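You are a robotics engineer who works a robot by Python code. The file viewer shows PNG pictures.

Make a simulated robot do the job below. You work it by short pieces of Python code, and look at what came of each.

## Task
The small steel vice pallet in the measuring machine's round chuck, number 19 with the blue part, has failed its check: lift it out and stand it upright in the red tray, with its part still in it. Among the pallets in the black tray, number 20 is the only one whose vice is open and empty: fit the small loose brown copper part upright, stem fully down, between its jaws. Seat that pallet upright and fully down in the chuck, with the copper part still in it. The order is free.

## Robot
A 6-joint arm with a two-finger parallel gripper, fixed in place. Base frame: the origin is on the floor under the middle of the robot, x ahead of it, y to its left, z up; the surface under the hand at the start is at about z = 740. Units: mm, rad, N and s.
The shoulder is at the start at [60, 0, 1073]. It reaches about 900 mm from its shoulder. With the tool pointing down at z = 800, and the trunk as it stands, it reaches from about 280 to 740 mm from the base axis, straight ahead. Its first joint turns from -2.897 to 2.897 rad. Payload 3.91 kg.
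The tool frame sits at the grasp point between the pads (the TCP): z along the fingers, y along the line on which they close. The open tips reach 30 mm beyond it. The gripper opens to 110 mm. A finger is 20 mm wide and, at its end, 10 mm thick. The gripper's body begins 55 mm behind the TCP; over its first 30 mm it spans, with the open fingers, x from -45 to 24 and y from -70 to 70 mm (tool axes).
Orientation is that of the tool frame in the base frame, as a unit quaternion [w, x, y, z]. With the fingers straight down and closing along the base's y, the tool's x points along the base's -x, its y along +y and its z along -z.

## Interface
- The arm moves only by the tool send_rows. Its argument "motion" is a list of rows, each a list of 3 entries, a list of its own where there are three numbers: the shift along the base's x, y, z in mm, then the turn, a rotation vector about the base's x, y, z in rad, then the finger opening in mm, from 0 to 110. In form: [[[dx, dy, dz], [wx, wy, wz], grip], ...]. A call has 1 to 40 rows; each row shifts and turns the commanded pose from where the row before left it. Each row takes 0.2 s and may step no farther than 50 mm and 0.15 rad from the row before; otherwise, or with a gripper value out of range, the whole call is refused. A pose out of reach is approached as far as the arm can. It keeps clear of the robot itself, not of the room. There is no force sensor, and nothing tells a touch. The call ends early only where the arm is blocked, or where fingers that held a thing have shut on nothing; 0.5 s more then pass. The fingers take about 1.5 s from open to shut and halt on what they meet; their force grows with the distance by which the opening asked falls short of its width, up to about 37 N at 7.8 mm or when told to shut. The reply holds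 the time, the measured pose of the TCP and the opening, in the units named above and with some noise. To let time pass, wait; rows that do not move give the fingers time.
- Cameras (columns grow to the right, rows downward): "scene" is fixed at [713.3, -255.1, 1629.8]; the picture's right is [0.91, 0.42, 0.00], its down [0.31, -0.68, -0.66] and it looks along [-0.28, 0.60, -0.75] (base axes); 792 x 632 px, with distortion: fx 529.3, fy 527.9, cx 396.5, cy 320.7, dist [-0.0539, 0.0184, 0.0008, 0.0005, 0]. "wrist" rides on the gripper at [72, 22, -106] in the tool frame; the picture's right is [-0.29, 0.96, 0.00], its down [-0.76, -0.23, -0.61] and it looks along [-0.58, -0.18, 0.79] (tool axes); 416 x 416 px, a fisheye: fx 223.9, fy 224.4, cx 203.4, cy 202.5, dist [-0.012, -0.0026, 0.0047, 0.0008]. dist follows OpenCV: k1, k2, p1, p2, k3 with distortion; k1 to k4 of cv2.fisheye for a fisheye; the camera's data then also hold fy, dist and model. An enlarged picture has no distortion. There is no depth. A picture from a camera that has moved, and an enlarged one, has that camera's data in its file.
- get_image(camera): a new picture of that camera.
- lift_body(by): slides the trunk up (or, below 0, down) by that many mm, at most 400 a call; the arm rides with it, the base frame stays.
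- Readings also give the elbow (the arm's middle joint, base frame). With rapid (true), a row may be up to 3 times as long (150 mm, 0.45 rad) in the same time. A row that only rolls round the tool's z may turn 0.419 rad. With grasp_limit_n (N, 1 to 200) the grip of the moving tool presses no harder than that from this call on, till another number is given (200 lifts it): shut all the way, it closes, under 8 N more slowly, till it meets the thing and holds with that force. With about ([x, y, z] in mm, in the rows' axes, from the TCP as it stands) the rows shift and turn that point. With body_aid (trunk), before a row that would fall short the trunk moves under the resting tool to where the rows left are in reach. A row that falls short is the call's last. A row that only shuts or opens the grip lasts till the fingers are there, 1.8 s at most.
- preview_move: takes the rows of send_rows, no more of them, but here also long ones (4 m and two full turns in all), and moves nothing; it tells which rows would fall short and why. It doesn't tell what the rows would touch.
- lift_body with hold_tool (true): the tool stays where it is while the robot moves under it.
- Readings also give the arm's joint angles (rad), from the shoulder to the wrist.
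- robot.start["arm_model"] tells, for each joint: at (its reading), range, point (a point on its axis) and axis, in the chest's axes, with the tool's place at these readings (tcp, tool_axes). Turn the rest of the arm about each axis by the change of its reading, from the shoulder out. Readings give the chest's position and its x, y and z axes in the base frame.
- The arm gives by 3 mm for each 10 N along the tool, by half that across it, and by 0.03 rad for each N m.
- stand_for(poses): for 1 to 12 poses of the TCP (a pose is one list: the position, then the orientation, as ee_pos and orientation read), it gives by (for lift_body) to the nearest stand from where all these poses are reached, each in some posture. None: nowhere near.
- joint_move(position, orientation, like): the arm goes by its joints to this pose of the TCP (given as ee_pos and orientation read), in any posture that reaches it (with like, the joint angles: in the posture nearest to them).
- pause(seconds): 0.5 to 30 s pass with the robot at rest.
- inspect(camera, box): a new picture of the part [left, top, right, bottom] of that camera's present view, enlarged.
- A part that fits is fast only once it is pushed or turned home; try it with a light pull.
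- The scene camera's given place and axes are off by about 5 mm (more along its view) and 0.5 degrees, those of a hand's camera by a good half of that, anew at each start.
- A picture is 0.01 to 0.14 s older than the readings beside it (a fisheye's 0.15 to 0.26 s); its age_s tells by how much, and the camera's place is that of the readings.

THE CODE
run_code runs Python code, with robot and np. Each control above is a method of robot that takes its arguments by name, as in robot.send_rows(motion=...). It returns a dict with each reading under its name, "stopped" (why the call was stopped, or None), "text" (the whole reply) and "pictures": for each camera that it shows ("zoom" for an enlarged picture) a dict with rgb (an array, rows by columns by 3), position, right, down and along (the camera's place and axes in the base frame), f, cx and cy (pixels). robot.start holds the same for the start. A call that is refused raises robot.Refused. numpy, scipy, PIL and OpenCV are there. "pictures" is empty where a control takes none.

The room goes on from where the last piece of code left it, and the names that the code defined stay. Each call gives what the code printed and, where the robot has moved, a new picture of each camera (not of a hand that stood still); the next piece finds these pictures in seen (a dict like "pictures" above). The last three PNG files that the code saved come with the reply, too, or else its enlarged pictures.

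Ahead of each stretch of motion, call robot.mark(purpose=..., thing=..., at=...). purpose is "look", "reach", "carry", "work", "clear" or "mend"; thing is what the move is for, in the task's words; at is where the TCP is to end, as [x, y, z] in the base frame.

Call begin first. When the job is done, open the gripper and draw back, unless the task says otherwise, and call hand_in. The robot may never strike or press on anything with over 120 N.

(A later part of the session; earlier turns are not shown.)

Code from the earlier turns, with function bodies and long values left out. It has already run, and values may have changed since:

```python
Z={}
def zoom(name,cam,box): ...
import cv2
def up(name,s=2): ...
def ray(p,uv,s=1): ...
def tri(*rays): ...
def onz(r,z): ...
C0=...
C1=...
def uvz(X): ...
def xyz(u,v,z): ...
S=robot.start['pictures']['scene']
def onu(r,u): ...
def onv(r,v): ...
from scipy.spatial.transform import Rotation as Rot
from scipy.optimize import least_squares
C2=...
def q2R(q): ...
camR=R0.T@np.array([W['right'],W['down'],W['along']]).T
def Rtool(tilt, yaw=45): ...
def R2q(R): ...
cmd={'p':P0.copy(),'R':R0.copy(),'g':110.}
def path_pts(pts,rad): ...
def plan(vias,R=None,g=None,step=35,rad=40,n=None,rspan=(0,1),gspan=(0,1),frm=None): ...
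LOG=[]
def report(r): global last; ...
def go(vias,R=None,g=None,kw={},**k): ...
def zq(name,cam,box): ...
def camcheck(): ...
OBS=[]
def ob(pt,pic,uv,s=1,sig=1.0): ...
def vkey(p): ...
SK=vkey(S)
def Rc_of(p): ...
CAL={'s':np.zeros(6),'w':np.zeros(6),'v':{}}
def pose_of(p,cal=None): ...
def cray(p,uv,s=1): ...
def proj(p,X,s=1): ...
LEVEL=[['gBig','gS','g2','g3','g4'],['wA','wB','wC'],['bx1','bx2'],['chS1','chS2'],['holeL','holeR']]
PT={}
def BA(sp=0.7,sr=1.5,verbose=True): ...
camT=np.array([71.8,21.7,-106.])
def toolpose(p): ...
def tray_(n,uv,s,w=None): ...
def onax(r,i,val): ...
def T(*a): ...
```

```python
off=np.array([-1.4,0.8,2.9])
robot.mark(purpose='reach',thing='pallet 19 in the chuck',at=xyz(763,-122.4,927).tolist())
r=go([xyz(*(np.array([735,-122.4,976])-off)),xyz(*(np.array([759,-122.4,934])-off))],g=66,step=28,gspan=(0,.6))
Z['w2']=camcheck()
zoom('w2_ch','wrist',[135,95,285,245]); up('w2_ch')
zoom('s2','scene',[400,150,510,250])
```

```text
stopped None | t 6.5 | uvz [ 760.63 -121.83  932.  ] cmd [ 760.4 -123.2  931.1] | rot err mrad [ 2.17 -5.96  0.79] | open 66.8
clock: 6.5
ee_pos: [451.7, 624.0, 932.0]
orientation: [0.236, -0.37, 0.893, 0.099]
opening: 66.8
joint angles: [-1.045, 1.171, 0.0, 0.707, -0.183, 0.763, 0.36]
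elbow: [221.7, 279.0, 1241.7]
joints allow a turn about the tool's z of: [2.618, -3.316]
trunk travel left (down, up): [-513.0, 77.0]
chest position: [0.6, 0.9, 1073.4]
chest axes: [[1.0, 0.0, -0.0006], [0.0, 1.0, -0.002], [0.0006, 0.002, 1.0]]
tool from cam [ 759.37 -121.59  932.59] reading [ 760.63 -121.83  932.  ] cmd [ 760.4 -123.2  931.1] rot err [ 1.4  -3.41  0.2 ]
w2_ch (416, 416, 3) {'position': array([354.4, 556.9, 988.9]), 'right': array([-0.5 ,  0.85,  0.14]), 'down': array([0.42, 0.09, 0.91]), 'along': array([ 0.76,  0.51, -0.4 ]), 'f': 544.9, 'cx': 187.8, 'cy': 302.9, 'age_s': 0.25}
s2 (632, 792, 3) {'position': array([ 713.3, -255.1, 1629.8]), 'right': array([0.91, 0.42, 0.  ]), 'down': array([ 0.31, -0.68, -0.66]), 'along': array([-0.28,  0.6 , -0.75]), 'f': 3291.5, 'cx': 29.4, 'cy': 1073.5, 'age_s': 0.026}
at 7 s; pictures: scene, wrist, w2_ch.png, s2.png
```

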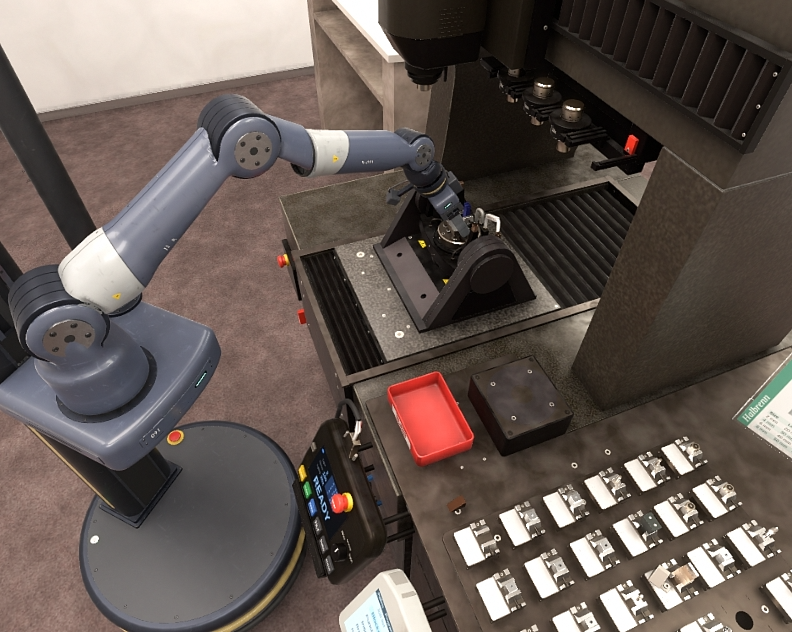

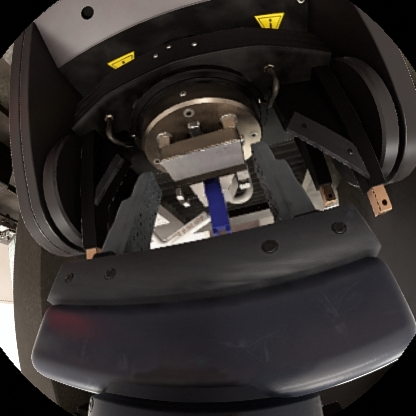

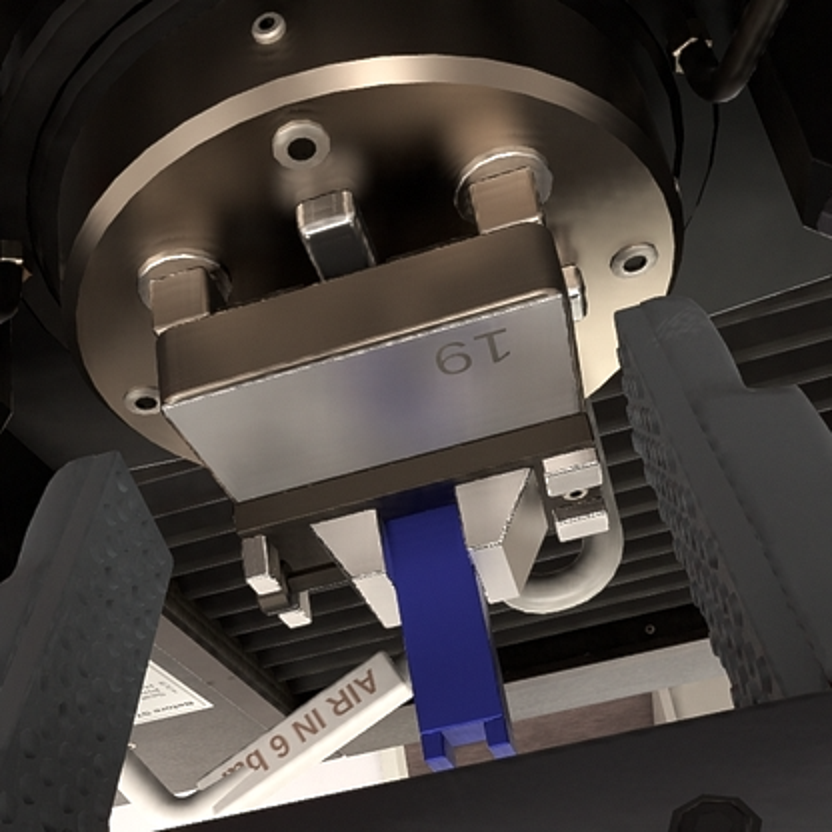

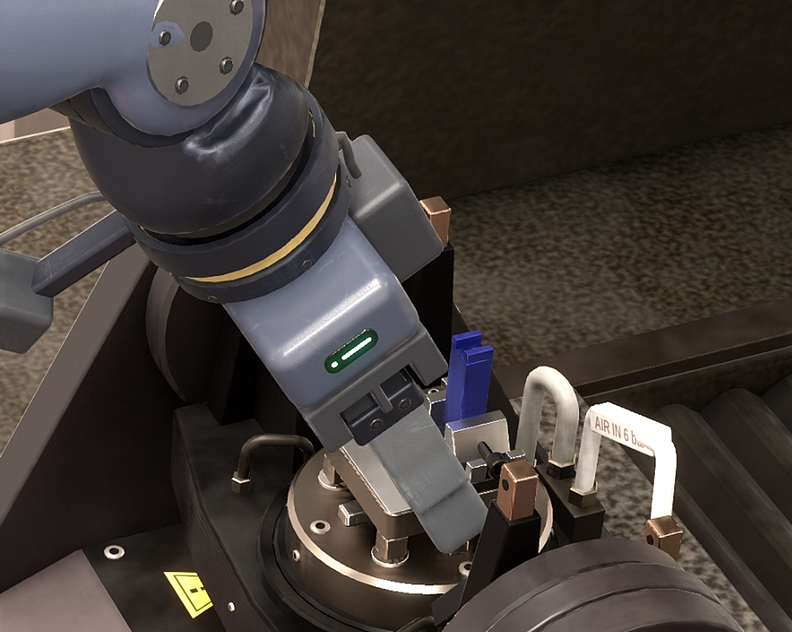

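```python
zoom('w2_base','wrist',[70,0,310,100]); up('w2_base')
zoom('w2_R','wrist',[280,100,400,220]); up('w2_R')
zoom('w2_pal','wrist',[150,100,265,200]); up('w2_pal')
```

```text
w2_base (416, 416, 3) {'position': array([354.4, 556.9, 988.9]), 'right': array([-0.5 ,  0.85,  0.14]), 'down': array([0.42, 0.09, 0.91]), 'along': array([ 0.76,  0.51, -0.4 ]), 'f': 226.8, 'cx': 239.7, 'cy': 445.5, 'age_s': 0.25}
w2_R (416, 416, 3) {'position': array([354.4, 556.9, 988.9]), 'right': array([-0.5 ,  0.85,  0.14]), 'down': array([0.42, 0.09, 0.91]), 'along': array([ 0.76,  0.51, -0.4 ]), 'f': 407.5, 'cx': -145.8, 'cy': 331.6, 'age_s': 0.25}
w2_pal (416, 416, 3) {'position': array([354.4, 556.9, 988.9]), 'right': array([-0.5 ,  0.85,  0.14]), 'down': array([0.42, 0.09, 0.91]), 'along': array([ 0.76,  0.51, -0.4 ]), 'f': 730.7, 'cx': 192.2, 'cy': 397.2, 'age_s': 0.25}
at 7 s; pictures: w2_base.png, w2_R.png, w2_pal.png
```

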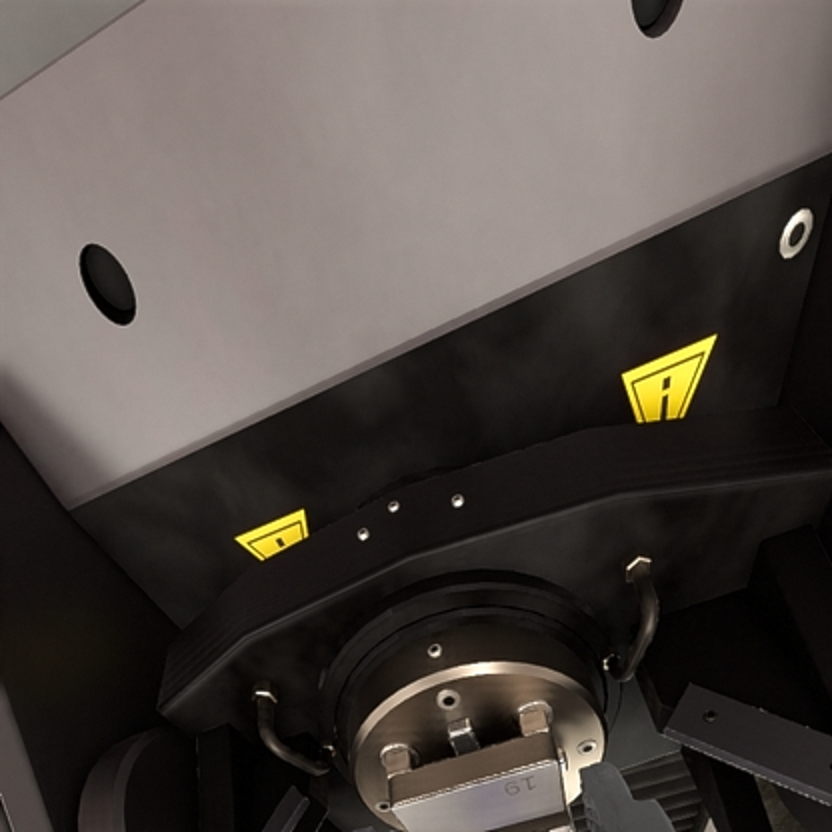

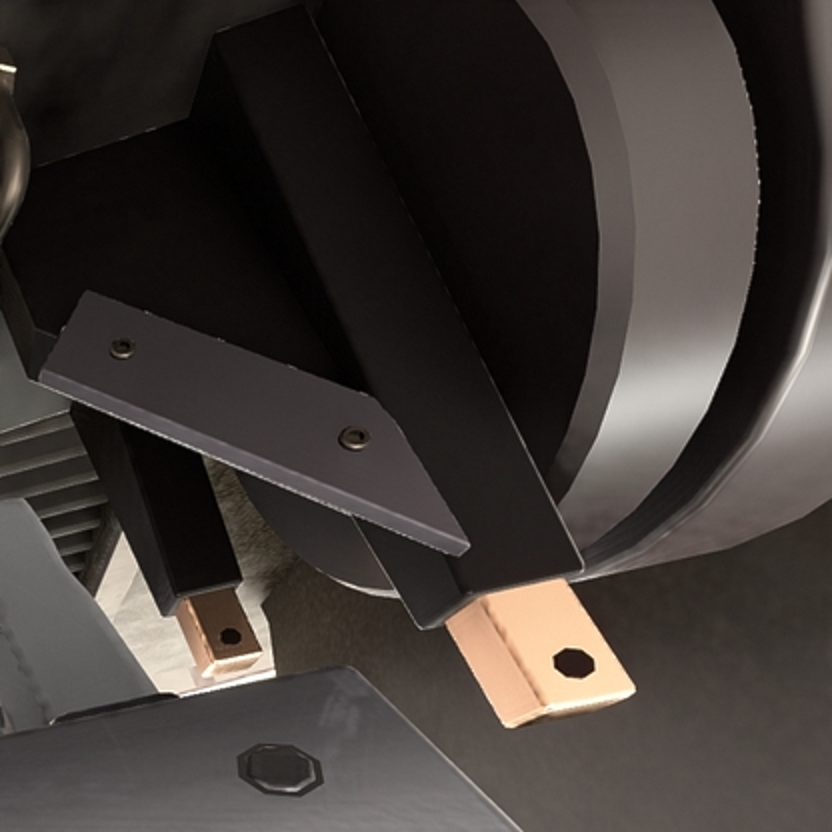

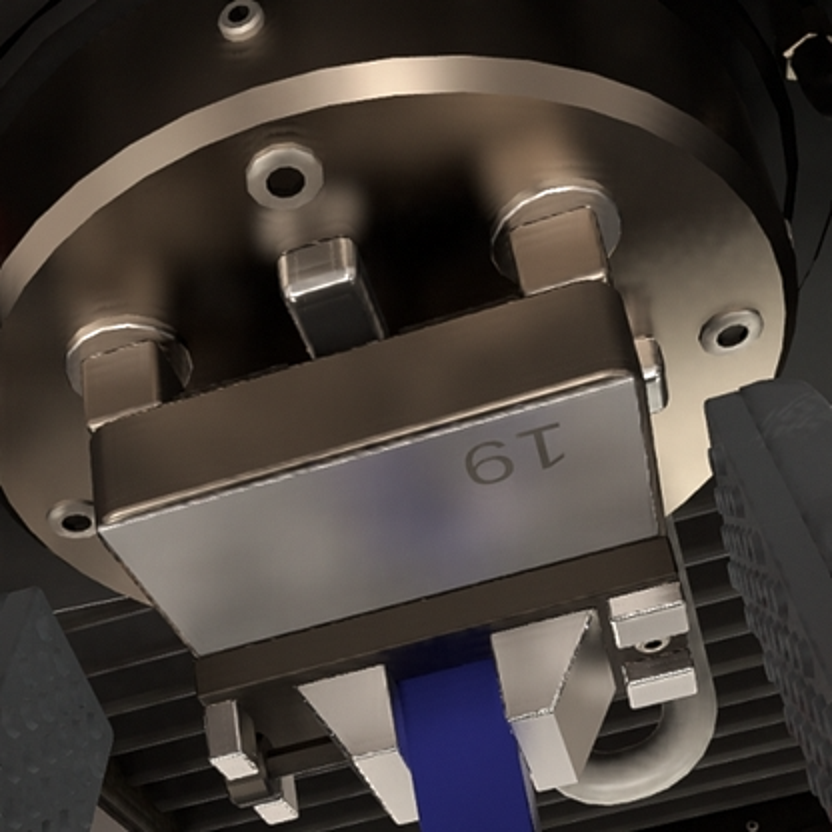

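```python
for k,uv in dict(holeR=(107,284),bsL=(797,233.5),f1=(458,501),f2=(393.5,507),f3=(363,534.5)).items(): ob(k,'w2_base',uv,2,1.5)
for k,uv in dict(lp1=(122,348),lp2=(355,437.5),postLhole=(574,663)).items(): ob(k,'w2_R',uv,2,1.5)
for k,uv in dict(lp1=(254,304),lp2=(425,383),postLhole=(565,554)).items(): ob(k,'w1_fR',uv,2,1.5)
for k,uv in dict(lp1=(606,384),lp2=(587,301),postLhole=(594.5,206.5)).items(): ob(k,'s1_grip',uv,1,1)
ob('postRhole','w1_fL',(569,709),2,1.5)
for k,uv in dict(chS1=(286,180.5),chS2=(74.5,522),chSide=(239,15.5),chS3=(733,333),q1=(632,378),q2=(102,530),q3=(199,656),q4=(657,534),qscrew=(653,646)).items(): ob(k,'w2_pal',uv,2,2 if k[0]=='c' else 4)
BA()
for k in ['q1','q2','q3','q4','qscrew','chS1','chS2','chS3']: print(k,uvz(PT[k]))
Pt,Rt=toolpose('w2'); print('tool',uvz(Pt),uvz(Rot.from_matrix(Rt@cmd['R'].T).as_rotvec()*1000))
def fingers(L,Rr,op):
    # left/right corresponding corner rays -> symmetric solution in tool frame
    o,d1=tray_(*L); o,d2=tray_(*Rr)
    t=np.linalg.lstsq(np.array([-d1,d2]).T,np.array([0,op,0]),rcond=None)[0]
    return o+d1*t[0],o+d2*t[1]
print(fingers(('fL',(594,127),2),('fR',(118,265),2),110))
print(fingers(('fL',(675,262),2),('fR',(130,424),2),110))
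print(fingers(('w1_fL',(400,234),2),('w1_ch',(683,285),2),75))
a,b=fingers(('w2_pal',(41,587),2),('w2_pal',(705,402),2),66.8);print(a,b,uvz(Pt+Rt@a),uvz(Pt+Rt@b))
print('scene tip',uvz(onv(cray('s2',(446,555)),-122.4+33.4+8)),uvz(onv(cray('s2',(446,555)),-122.4+33.4+5)))
```

```text
rms 0.329222883181439 scene [  2.06   3.62 -10.52  -6.06   5.03   7.54] wrist [ 0.51  0.16  5.64 -0.41  2.48  0.58]
 view [ 398.4  176.1 1226.5] [-0.07 -0.3   0.09 -0.57 -0.49  0.08]
 view [ 274.6  465.9 1069.4] [ 0.72  1.81 -3.74  0.29 -0.17  0.16]
 view [354.4 556.9 988.9] [-0.78 -0.84  2.51 -0.03  0.95  0.31]
q1 [ 758.6  -149.85  906.25]
q2 [758.57 -98.31 906.19]
q3 [785.93 -97.61 906.32]
q4 [ 785.79 -149.94  906.2 ]
qscrew [ 798.07 -146.95  913.  ]
chS1 [ 745.51 -123.95  884.74]
chS2 [784.48 -84.5  884.72]
chS3 [ 779.4  -162.47  888.67]
tool [ 758.2  -121.61  934.99] [ 2.05 -4.1   0.51]
(array([  7.87, -54.46,  28.61]), array([ 8.19, 55.54, 28.76]))
(array([-10.77, -54.51,  28.47]), array([-10.95,  55.49,  28.36]))
(array([  8.42, -36.8 ,  27.9 ]), array([ 8.38, 38.2 , 27.88]))
[  8.68 -32.51  27.26] [ 8.74 34.29 27.29] [764.22 -89.16 906.95] [ 764.14 -155.96  907.04]
scene tip [772.96 -81.   896.92] [774.7  -84.   894.07]
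at 7 s; pictures: none, as the robot has not moved
```

```python
BA(sp=5,sr=5)
for w in ['w0','w1','w2']: print(w,uvz(toolpose(w)[0]))
for k in ['q1','q2','q3','q4','qscrew','chS1','chS2','chS3','wA','gBig']: print(k,uvz(PT[k]))
for n,uv,w in [('grip',(311,347),'w0'),('s1_grip',(329,277),'w1'),('s2',(334,365),'w2')]:
    print(w,[onax(tray_(n,uv,1,w),1,y) for y in(-50,-60)])
sv=CAL['v'];CAL['v']={}
for n,uv,w in [('grip',(311,347),'w0'),('s1_grip',(329,277),'w1'),('s2',(334,365),'w2')]:
    print(w,uvz(toolpose(w)[0]),[onax(tray_(n,uv,1,w),1,y) for y in(-50,-60)])
CAL['v']=sv
```

```text
rms 0.3142175960967266 scene [-0.23  0.3  -1.87 -5.32  3.1   5.6 ] wrist [ 0.18  0.04  1.02  0.63  2.88 -0.46]
 view [ 398.4  176.1 1226.5] [-0.63  0.13 -2.44 -0.28 -1.55  1.62]
 view [ 274.6  465.9 1069.4] [ 1.59  2.54 -2.41  0.01  0.42  0.67]
 view [354.4 556.9 988.9] [-1.03 -1.56  4.79  0.35  2.32  2.41]
w0 [ 441.5   222.85 1118.19]
w1 [ 641.4  -114.44 1010.38]
w2 [ 757.52 -121.59  937.17]
q1 [ 752.1  -150.34  911.05]
q2 [752.25 -99.45 910.92]
q3 [779.28 -98.83 911.02]
q4 [ 778.96 -150.51  910.96]
qscrew [ 791.12 -147.59  917.65]
chS1 [ 739.27 -124.75  889.75]
chS2 [777.86 -85.87 889.7 ]
chS3 [ 772.63 -162.86  893.61]
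wA [580.33 332.84 754.71]
gBig [586.75   5.55 755.46]
w0 [array([ 10.57, -50.  , -83.05]), array([  3.53, -60.  , -94.92])]
w1 [array([  7.71, -50.  , -87.05]), array([  7.21, -60.  , -95.19])]
w2 [array([  6.93, -50.  , -79.95]), array([  7.28, -60.  , -89.78])]
w0 [ 441.66  223.31 1120.5 ] [array([ 10.89, -50.  , -81.  ]), array([  3.84, -60.  , -92.9 ])]
w1 [ 638.49 -113.67 1012.84] [array([  6.31, -50.  , -84.02]), array([  5.8 , -60.  , -92.15])]
w2 [ 759.38 -121.58  932.58] [array([  6.09, -50.  , -84.51]), array([  6.42, -60.  , -94.28])]
at 7 s; pictures: none, as the robot has not moved
```

```python
a=zq('tmp','wrist',[135,95,285,245]); b=Z['w2_ch']
g=lambda p: cv2.cvtColor(p['rgb'],cv2.COLOR_RGB2GRAY).astype(np.float32)
print(a['position'],a['age_s'],cv2.phaseCorrelate(g(a),g(b)))
# compare zoom geometry with the raw fisheye picture
for nm,pic,uv in [('chS1','w2_pal',(286,180.5)),('chS1','w2_ch',(301.5,148)),('chS1','w2_base',(448,700.5)),('lp1','w2_R',(122,348)),('lp1','w2_base',(710,716)),('chSide','w1_ch',(304,125)),('chSide','w1_base',(384,803.5))]:
    o,d=ray(pic,uv,2); print(nm,pic,(d*1000))
from collections import defaultdict
for o in OBS:
    if o[0] in PT and o[1][:2] in('w1','w2'): print(o[0],o[1],proj(o[1],PT[o[0]],o[3])-o[2])
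```

```text
[354.4 556.9 988.9] 0.25 ((-0.0038848885215543305, -0.0003974937757504904), 0.9943380417361017)
chS1 w2_pal [ 569.79  383.03 -727.07]
chS1 w2_ch [ 570.06  382.37 -727.2 ]
chS1 w2_base [ 570.54  380.74 -727.68]
lp1 w2_R [ 291.81  767.32 -571.02]
lp1 w2_base [ 291.8   767.63 -570.61]
chSide w1_ch [ 550.27  488.05 -677.5 ]
chSide w1_base [ 550.35  488.61 -677.03]
gBig w1_g [ 0.41 -0.1 ]
gS w1_g [-0.23  0.08]
g2 w1_g [-0.15  0.05]
g3 w1_base [-0.03 -0.26]
holeL w1_base [ 0.03 -0.03]
holeR w1_base [-0.06  0.31]
bsL w1_base [0.23 0.09]
f1 w1_base [0.07 0.12]
f2 w1_base [-0.11  0.07]
f3 w1_base [-0.06  0.01]
chS1 w1_ch [ 0.79 -0.21]
chS2 w1_ch [-0.45  0.01]
chSide w1_ch [ 0.25 -0.28]
q1 w1_ch [-0.47  0.49]
q2 w1_ch [-0.67  0.63]
q3 w1_ch [ 0.6  -0.39]
q4 w1_ch [-0.21  0.63]
qscrew w1_ch [1.22 0.67]
chS3 w1_ch [0.18 0.08]
holeR w2_base [0.22 0.45]
bsL w2_base [-0.49 -0.75]
f1 w2_base [-0.09 -0.22]
f2 w2_base [ 0.29 -0.12]
f3 w2_base [0.12 0.14]
lp1 w2_R [1.02 0.45]
lp2 w2_R [0.88 0.28]
postLhole w2_R [-0.67 -0.2 ]
lp1 w1_fR [-0.64 -0.03]
lp2 w1_fR [-0.84 -0.37]
postLhole w1_fR [ 0.19 -0.03]
postRhole w1_fL [0.03 0.05]
chS1 w2_pal [-0.67 -0.21]
chS2 w2_pal [-0.78 -0.46]
chSide w2_pal [0.44 1.29]
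chS3 w2_pal [-0.22 -0.1 ]
q1 w2_pal [-0.   -1.32]
q2 w2_pal [-0.81 -3.2 ]
q3 w2_pal [-0.71  0.45]
q4 w2_pal [ 0.36 -0.65]
qscrew w2_pal [0.27 1.27]
at 7 s; pictures: 057_zoom.png
```

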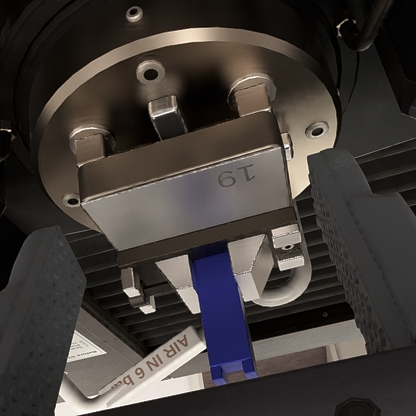

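```python
r=robot.pause(seconds=0.5); report(r)
Z['w3']=camcheck()
a=zq('tmp','wrist',[135,95,285,245])
print(a['position'],a['age_s'],cv2.phaseCorrelate(g(a),g(b)))
zoom('w3_base','wrist',[70,0,310,100]); up('w3_base')
zoom('w3_R','wrist',[280,100,400,220]); up('w3_R')
zoom('w3_pal','wrist',[150,100,265,200]); up('w3_pal')
```

```text
stopped None | t 7.0 | uvz [ 760.28 -121.76  931.8 ] cmd [ 760.4 -123.2  931.1] | rot err mrad [ 1.43 -4.17  0.59] | open 66.8
clock: 7.0
ee_pos: [451.5, 623.7, 931.8]
orientation: [0.237, -0.37, 0.893, 0.099]
opening: 66.8
joint angles: [-1.045, 1.171, 0.0, 0.71, -0.185, 0.759, 0.36]
elbow: [223.5, 280.1, 1244.5]
trunk travel left (down, up): [-513.0, 77.0]
chest position: [0.5, 0.8, 1073.3]
chest axes: [[1.0, 0.0, -0.0006], [0.0, 1.0, -0.0019], [0.0006, 0.0019, 1.0]]
tool from cam [ 759.08 -121.54  932.38] reading [ 760.28 -121.76  931.8 ] cmd [ 760.4 -123.2  931.1] rot err [ 1.23 -2.64  0.44]
[354.2 556.6 988.6] 0.229 ((0.022445907522381958, -0.7665992157960773), 0.1257625421705887)
w3_base (416, 416, 3) {'position': array([354.2, 556.6, 988.6]), 'right': array([-0.5 ,  0.85,  0.14]), 'down': array([0.41, 0.09, 0.91]), 'along': array([ 0.76,  0.51, -0.4 ]), 'f': 226.8, 'cx': 239.7, 'cy': 445.5, 'age_s': 0.229}
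w3_R (416, 416, 3) {'position': array([354.2, 556.6, 988.6]), 'right': array([-0.5 ,  0.85,  0.14]), 'down': array([0.41, 0.09, 0.91]), 'along': array([ 0.76,  0.51, -0.4 ]), 'f': 407.5, 'cx': -145.8, 'cy': 331.6, 'age_s': 0.229}
w3_pal (416, 416, 3) {'position': array([354.2, 556.6, 988.6]), 'right': array([-0.5 ,  0.85,  0.14]), 'down': array([0.41, 0.09, 0.91]), 'along': array([ 0.76,  0.51, -0.4 ]), 'f': 730.7, 'cx': 192.2, 'cy': 397.2, 'age_s': 0.229}
at 7 s; pictures: scene, wrist, w3_base.png, w3_R.png, w3_pal.png
```

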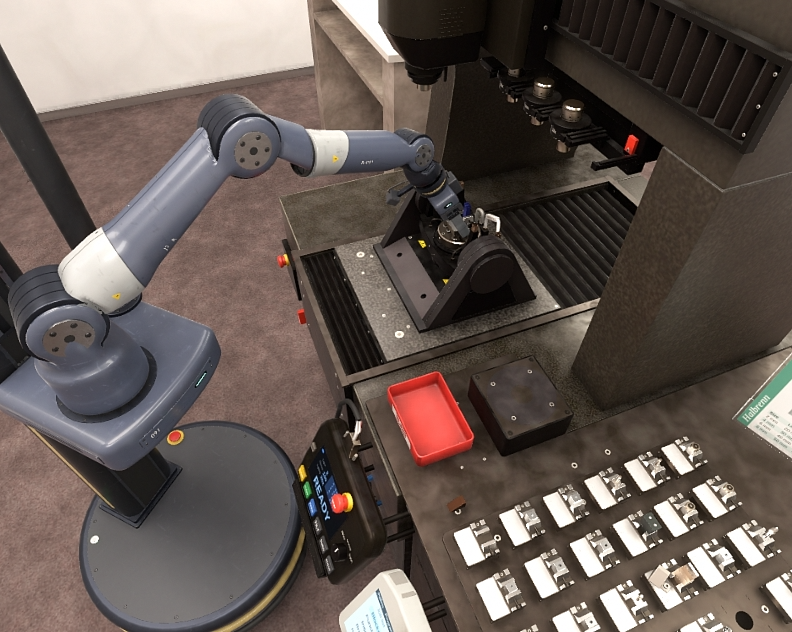

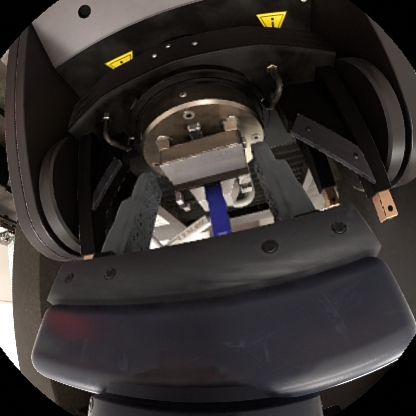

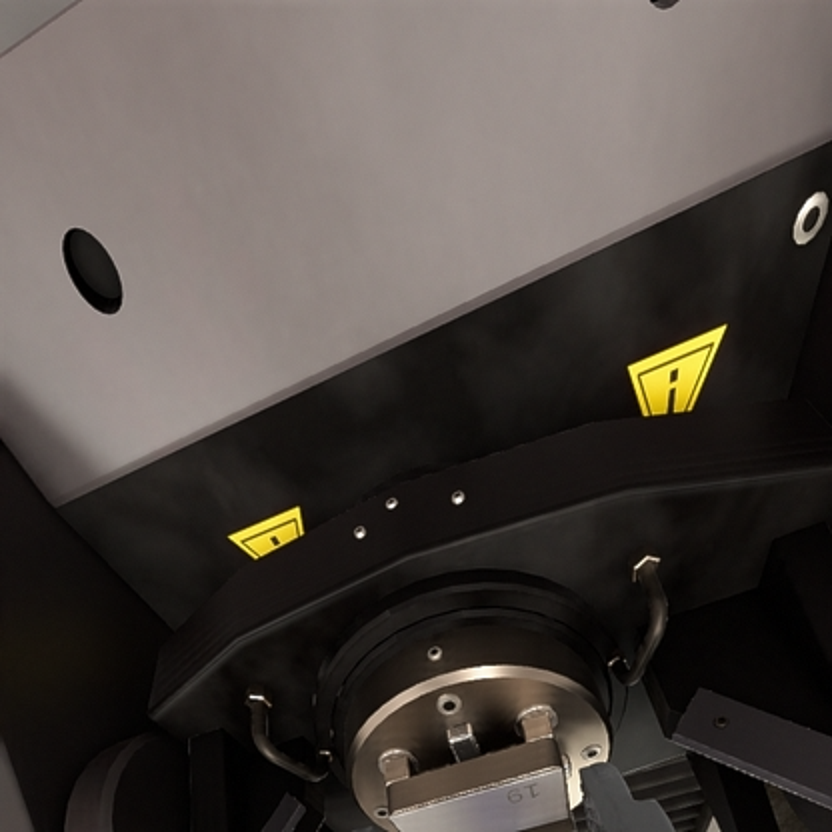

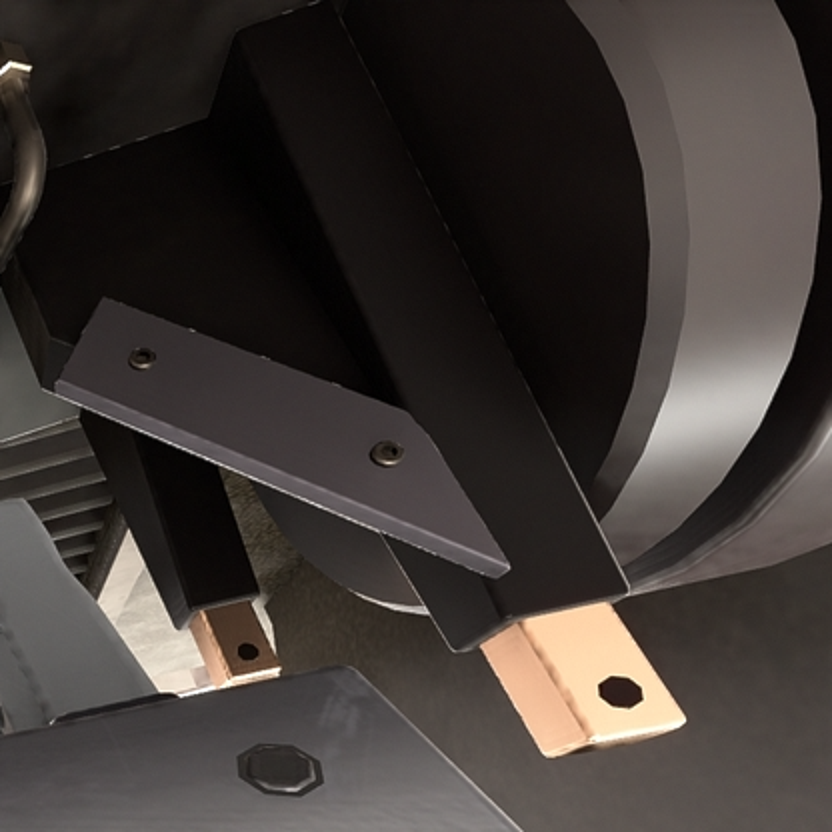

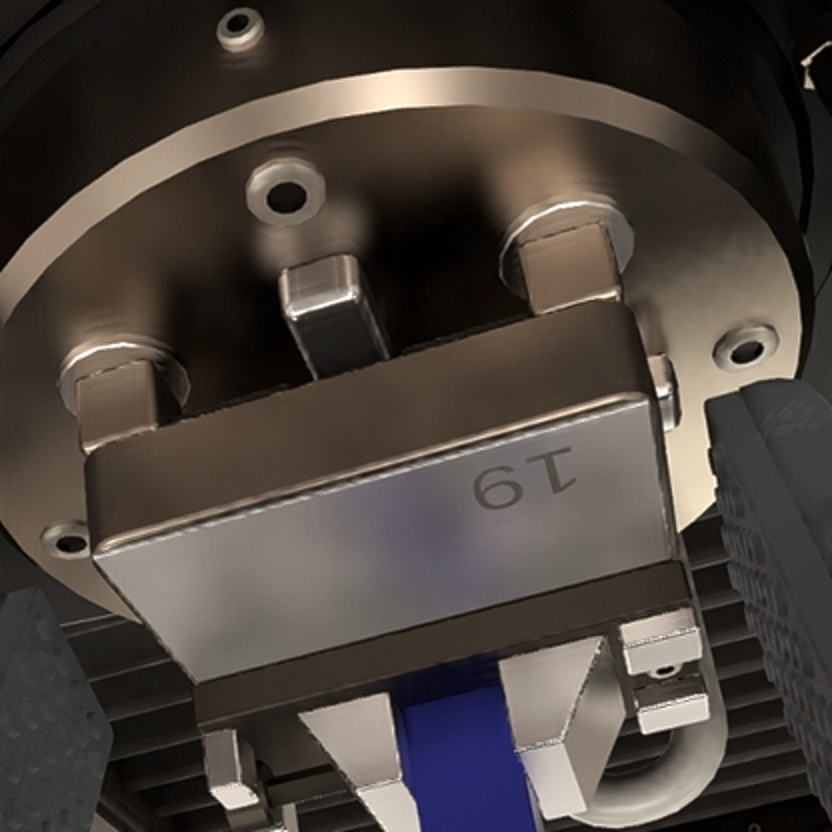

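```python
OBS[:]=[o for o in OBS if not o[1].startswith('w2')]
for k,uv in dict(holeR=(92,271),bsL=(811.5,218),f1=(458,497.5),f2=(391.5,503.5),f3=(360,532.5)).items(): ob(k,'w3_base',uv,2,1.5)
for k,uv in dict(lp1=(143,358),lp2=(388,453),postLhole=(621,692)).items(): ob(k,'w3_R',uv,2,1.5)
for k,uv in dict(chS1=(287,197),chS2=(67.5,543),chSide=(238.5,25),chS3=(747.5,350.5),q1=(646,400),q2=(95,557),q3=(196,683),q4=(671,558),qscrew=(665.5,670.5)).items(): ob(k,'w3_pal',uv,2,2 if k[0]=='c' else 4)
ob('chS3','w1_fR',(72,342),2,1.5)
LEVEL[3]=['chS1','chS2','chS3']
BA()
for k in ['q1','q2','q3','q4','qscrew','chS1','chS2','chS3','wA']: print(k,uvz(PT[k]))
Pt,Rt=toolpose('w3'); print('tool',uvz(Pt),uvz(Rot.from_matrix(Rt@cmd['R'].T).as_rotvec()*1000))
print(fingers(('fL',(594,127),2),('fR',(118,265),2),110))
print(fingers(('fL',(675,262),2),('fR',(130,424),2),110))
a,b=fingers(('w3_pal',(41,587),2),('w3_pal',(705,402),2),66.8);print(a,b,uvz(Pt+Rt@a),uvz(Pt+Rt@b))
print('scene tip',uvz(onv(cray('s2',(446,555)),-122.4+33.4+8)),uvz(onv(cray('s2',(446,555)),-122.4+33.4+5)))
```

```text
rms 0.32065801107666764 scene [ 0.42  1.85 -5.01 -5.51  3.3   5.98] wrist [-0.95 -0.42  3.86 -0.05  4.09 -0.43]
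 view [ 398.4  176.1 1226.5] [-0.16 -0.15  0.06 -0.64 -0.42  0.64]
 view [ 274.6  465.9 1069.4] [-0.    0.8  -1.06  0.09  0.2   0.26]
 view [354.2 556.6 988.6] [ 0.12 -0.52  0.95  0.4   0.73  0.  ]
q1 [ 752.91 -148.98  910.26]
q2 [752.98 -97.87 910.25]
q3 [780.09 -97.22 910.38]
q4 [ 779.9  -149.19  910.22]
qscrew [ 792.09 -146.26  916.86]
chS1 [ 740.04 -123.28  889.02]
chS2 [778.65 -84.22 888.99]
chS3 [ 778.72 -162.19  889.01]
wA [580.52 335.37 753.52]
tool [ 758.78 -121.13  933.28] [ 2.04 -2.87  0.45]
(array([  9.67, -55.18,  27.57]), array([10.12, 54.82, 27.78]))
(array([ -8.96, -55.2 ,  27.43]), array([-9.03, 54.8 , 27.39]))
[ 10.51 -33.26  26.24] [10.65 33.54 26.3 ] [762.73 -87.93 905.23] [ 762.61 -154.73  905.24]
scene tip [767.44 -81.   900.82] [769.17 -84.   897.97]
at 7 s; pictures: none, as the robot has not moved
```

```python
def rel(du,dv,dz): return cmd['p']+xyz(du,dv,dz)
def grip(gv,**kw):
    r=robot.send_rows(motion=[[[0,0,0],[0,0,0],gv]],**kw); cmd['g']=gv; report(r); return r
def report(r):
    global last
    last=r; LOG.append((dict(cmd),r))
    p=np.array(r['ee_pos']);Rm=q2R(r['orientation'])
    print('stopped',r['stopped'],'| t',r['clock'],'| uvz',uvz(p),'cmd',uvz(cmd['p']),'| rot err mrad',uvz(Rot.from_matrix(Rm@cmd['R'].T).as_rotvec()*1000),'| open',r['opening'],'| chest z',r['chest position'][2])
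    ex=[l for l in r['text'].split('\n') if not l.startswith(('clock','ee_pos','orient','opening','joint','elbow','trunk','chest'))]
    if ex: print(ex)
def settle(name):
    report(robot.pause(seconds=0.5)); Z[name]=camcheck()
go([rel(7.7,-1.9,-9.0)],g=62,n=3)
grip(0)
settle('w4')
zoom('w4_pal','wrist',[140,100,275,235]); up('w4_pal')
zq('w4_base','wrist',[70,0,310,100]); zq('w4_R','wrist',[280,100,400,220])
zoom('s4','scene',[420,180,500,255])
```

```text
stopped None | t 8.1 | uvz [ 768.77 -124.73  923.  ] cmd [ 768.1 -125.1  922.1] | rot err mrad [-0.35 -4.91  0.11] | open 63.1 | chest z 1073.3
stopped None | t 9.1 | uvz [ 768.48 -124.59  923.2 ] cmd [ 768.1 -125.1  922.1] | rot err mrad [ 1.69 -6.15  2.57] | open 54.0 | chest z 1073.3
stopped None | t 9.6 | uvz [ 768.41 -124.52  923.1 ] cmd [ 768.1 -125.1  922.1] | rot err mrad [-1.29 -2.65  0.65] | open 54.0 | chest z 1073.3
tool from cam [ 765.88 -124.19  923.75] reading [ 768.41 -124.52  923.1 ] cmd [ 768.1 -125.1  922.1] rot err [ 1.97 -3.63  0.44]
w4_pal (416, 416, 3) {'position': array([357.2, 563.3, 980.1]), 'right': array([-0.5 ,  0.85,  0.14]), 'down': array([0.42, 0.09, 0.9 ]), 'along': array([ 0.76,  0.51, -0.4 ]), 'f': 616.5, 'cx': 194.1, 'cy': 319.3, 'age_s': 0.238}
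s4 (632, 792, 3) {'position': array([ 713.3, -255.1, 1629.8]), 'right': array([0.91, 0.42, 0.  ]), 'down': array([ 0.31, -0.68, -0.66]), 'along': array([-0.28,  0.6 , -0.75]), 'f': 4400.9, 'cx': -134.5, 'cy': 1180.6, 'age_s': 0.047}
at 10 s; pictures: scene, wrist, w4_pal.png, s4.png
```

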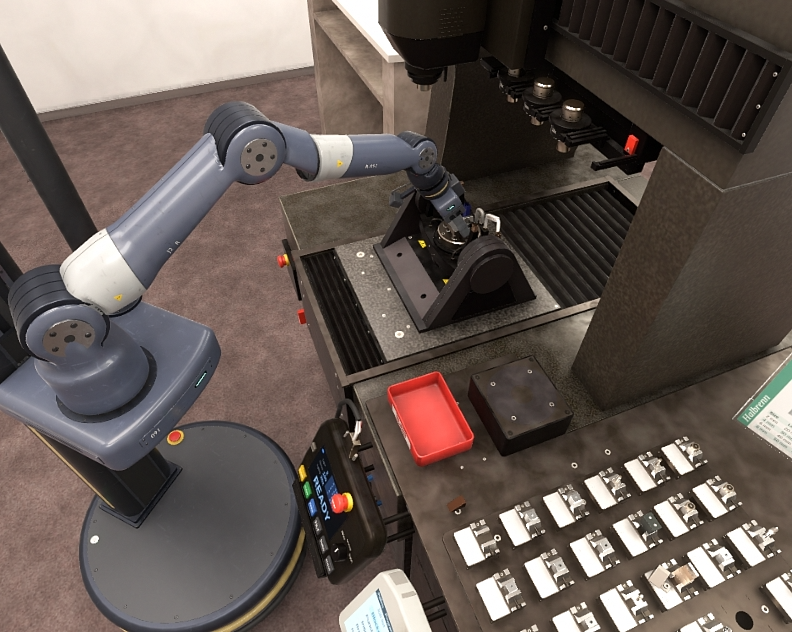

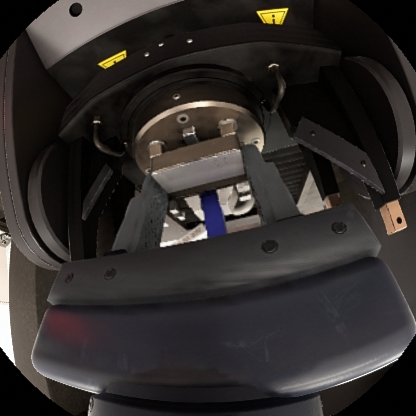

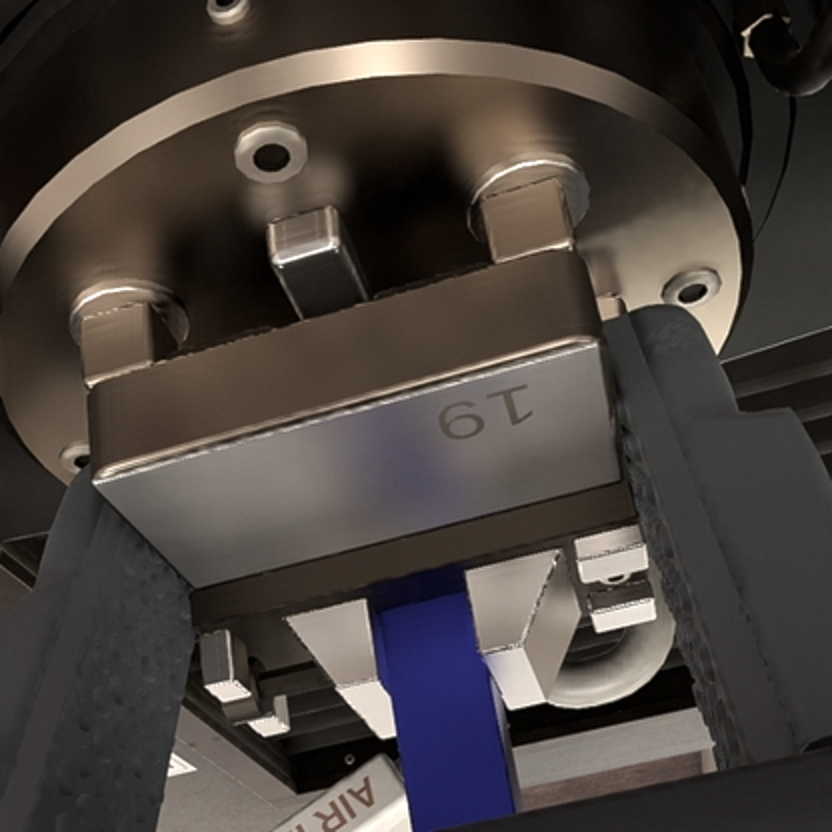

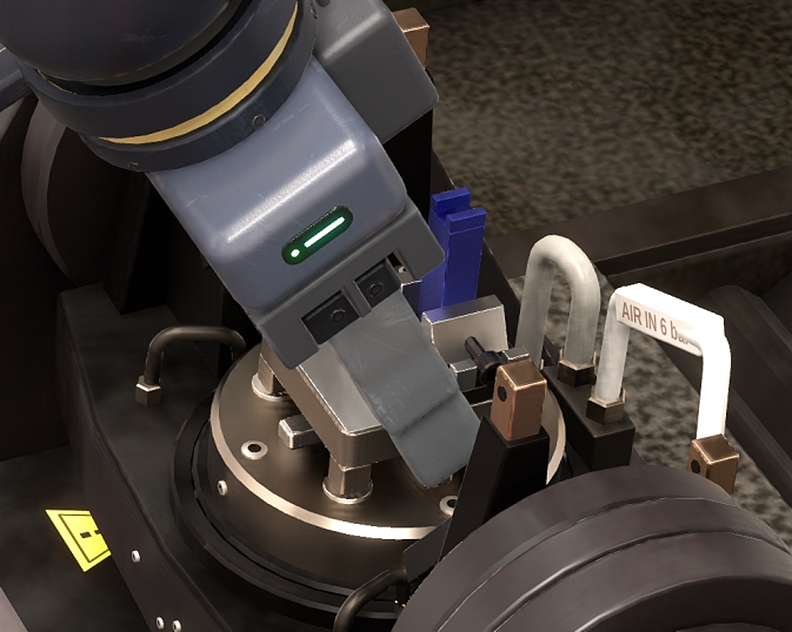

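```python
CH_cmd=dict(cmd); CH_read=last
robot.mark(purpose='carry',thing='pallet 19 with the blue part, to the red tray',at=xyz(550,240,790).tolist())
go([rel(0,0,32)],n=7)
settle('w5')
zoom('w5_pal','wrist',[140,100,275,235]); up('w5_pal')
zoom('w5_ch','wrist',[120,40,275,195]); up('w5_ch')
zoom('s5','scene',[420,175,500,250])
```

```text
stopped None | t 11.2 | uvz [ 768.55 -124.24  954.3 ] cmd [ 768.1 -125.1  954.1] | rot err mrad [ 0.76 -3.89  3.11] | open 53.9 | chest z 1073.3
stopped None | t 11.8 | uvz [ 768.34 -124.73  954.6 ] cmd [ 768.1 -125.1  954.1] | rot err mrad [-2.77  0.92  0.26] | open 13.8 | chest z 1073.3
tool from cam [ 767.48 -123.69  955.15] reading [ 768.34 -124.73  954.6 ] cmd [ 768.1 -125.1  954.1] rot err [-1.92  0.89  1.06]
w5_pal (416, 416, 3) {'position': array([ 358.4,  564. , 1010.9]), 'right': array([-0.5 ,  0.85,  0.14]), 'down': array([0.41, 0.09, 0.91]), 'along': array([ 0.76,  0.51, -0.4 ]), 'f': 616.5, 'cx': 194.1, 'cy': 319.3, 'age_s': 0.236}
w5_ch (416, 416, 3) {'position': array([ 358.4,  564. , 1010.9]), 'right': array([-0.5 ,  0.85,  0.14]), 'down': array([0.41, 0.09, 0.91]), 'along': array([ 0.76,  0.51, -0.4 ]), 'f': 451.8, 'cx': 225.1, 'cy': 430.8, 'age_s': 0.236}
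s5 (632, 792, 3) {'position': array([ 713.3, -255.1, 1629.8]), 'right': array([0.91, 0.42, 0.  ]), 'down': array([ 0.31, -0.68, -0.66]), 'along': array([-0.28,  0.6 , -0.75]), 'f': 4396.0, 'cx': -134.2, 'cy': 1221.5, 'age_s': 0.045}
at 12 s; pictures: scene, wrist, w5_pal.png, w5_ch.png, s5.png
```

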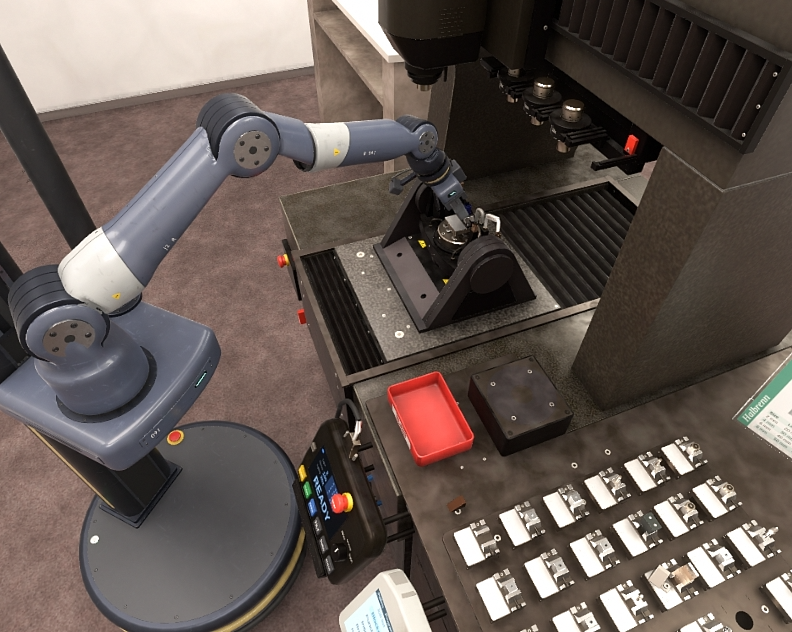

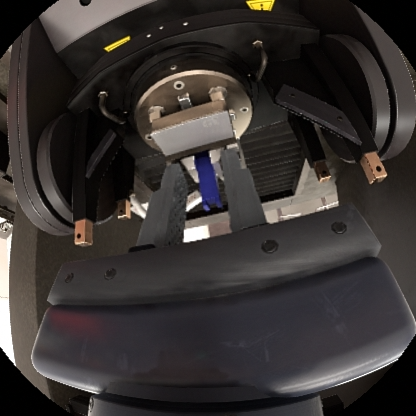

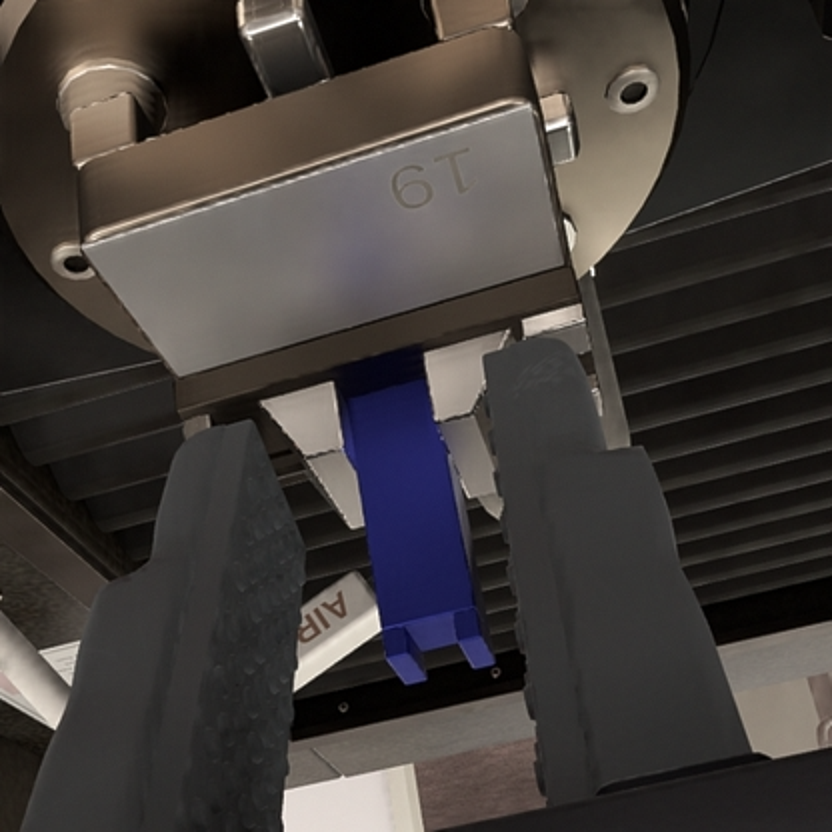

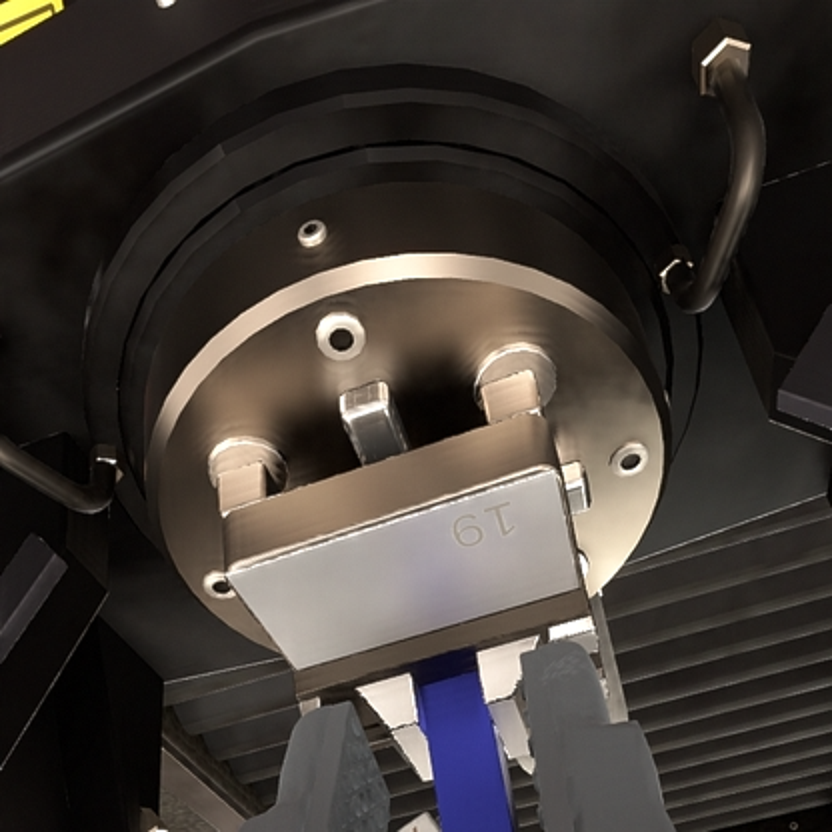

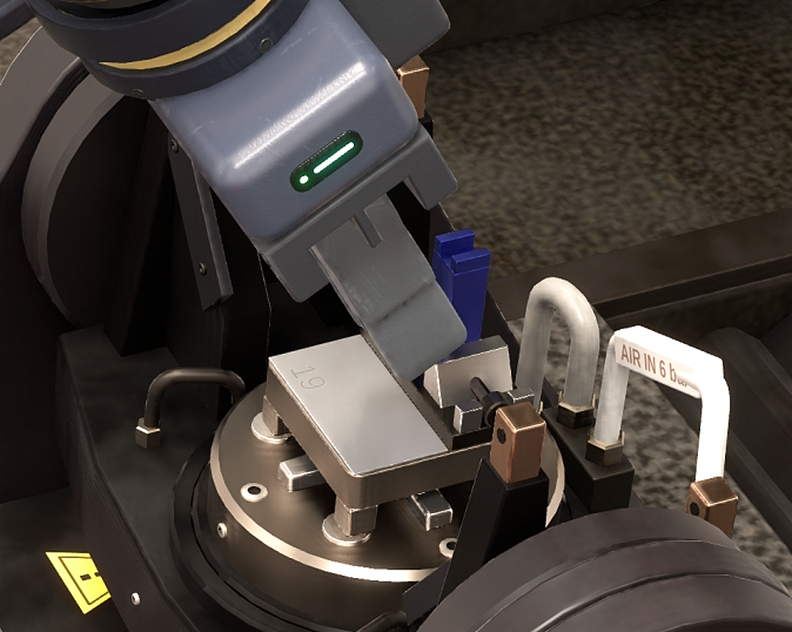

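```python
settle('w6')
zoom('w6_ch','wrist',[135,65,260,190]); up('w6_ch')
zoom('w6_f','wrist',[165,130,255,220]); up('w6_f')
zoom('s6','scene',[432,198,492,252])
```

```text
stopped None | t 12.4 | uvz [ 768.2  -124.59  954.5 ] cmd [ 768.1 -125.1  954.1] | rot err mrad [-2.4   3.73  3.06] | open 10.4 | chest z 1073.3
tool from cam [ 767.45 -123.71  955.07] reading [ 768.2  -124.59  954.5 ] cmd [ 768.1 -125.1  954.1] rot err [-1.19  1.26  1.49]
w6_ch (416, 416, 3) {'position': array([ 358.4,  563.9, 1010.8]), 'right': array([-0.5 ,  0.85,  0.14]), 'down': array([0.41, 0.09, 0.91]), 'along': array([ 0.76,  0.51, -0.4 ]), 'f': 611.2, 'cx': 228.2, 'cy': 450.0, 'age_s': 0.248}
w6_f (416, 416, 3) {'position': array([ 358.4,  563.9, 1010.8]), 'right': array([-0.5 ,  0.85,  0.14]), 'down': array([0.41, 0.09, 0.91]), 'along': array([ 0.76,  0.51, -0.4 ]), 'f': 980.6, 'cx': 176.4, 'cy': 336.4, 'age_s': 0.248}
s6 (632, 792, 3) {'position': array([ 713.3, -255.1, 1629.8]), 'right': array([0.91, 0.42, 0.  ]), 'down': array([ 0.31, -0.68, -0.66]), 'along': array([-0.28,  0.6 , -0.75]), 'f': 6123.0, 'cx': -364.6, 'cy': 1430.4, 'age_s': 0.024}
at 12 s; pictures: scene, wrist, w6_ch.png, w6_f.png, s6.png
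```

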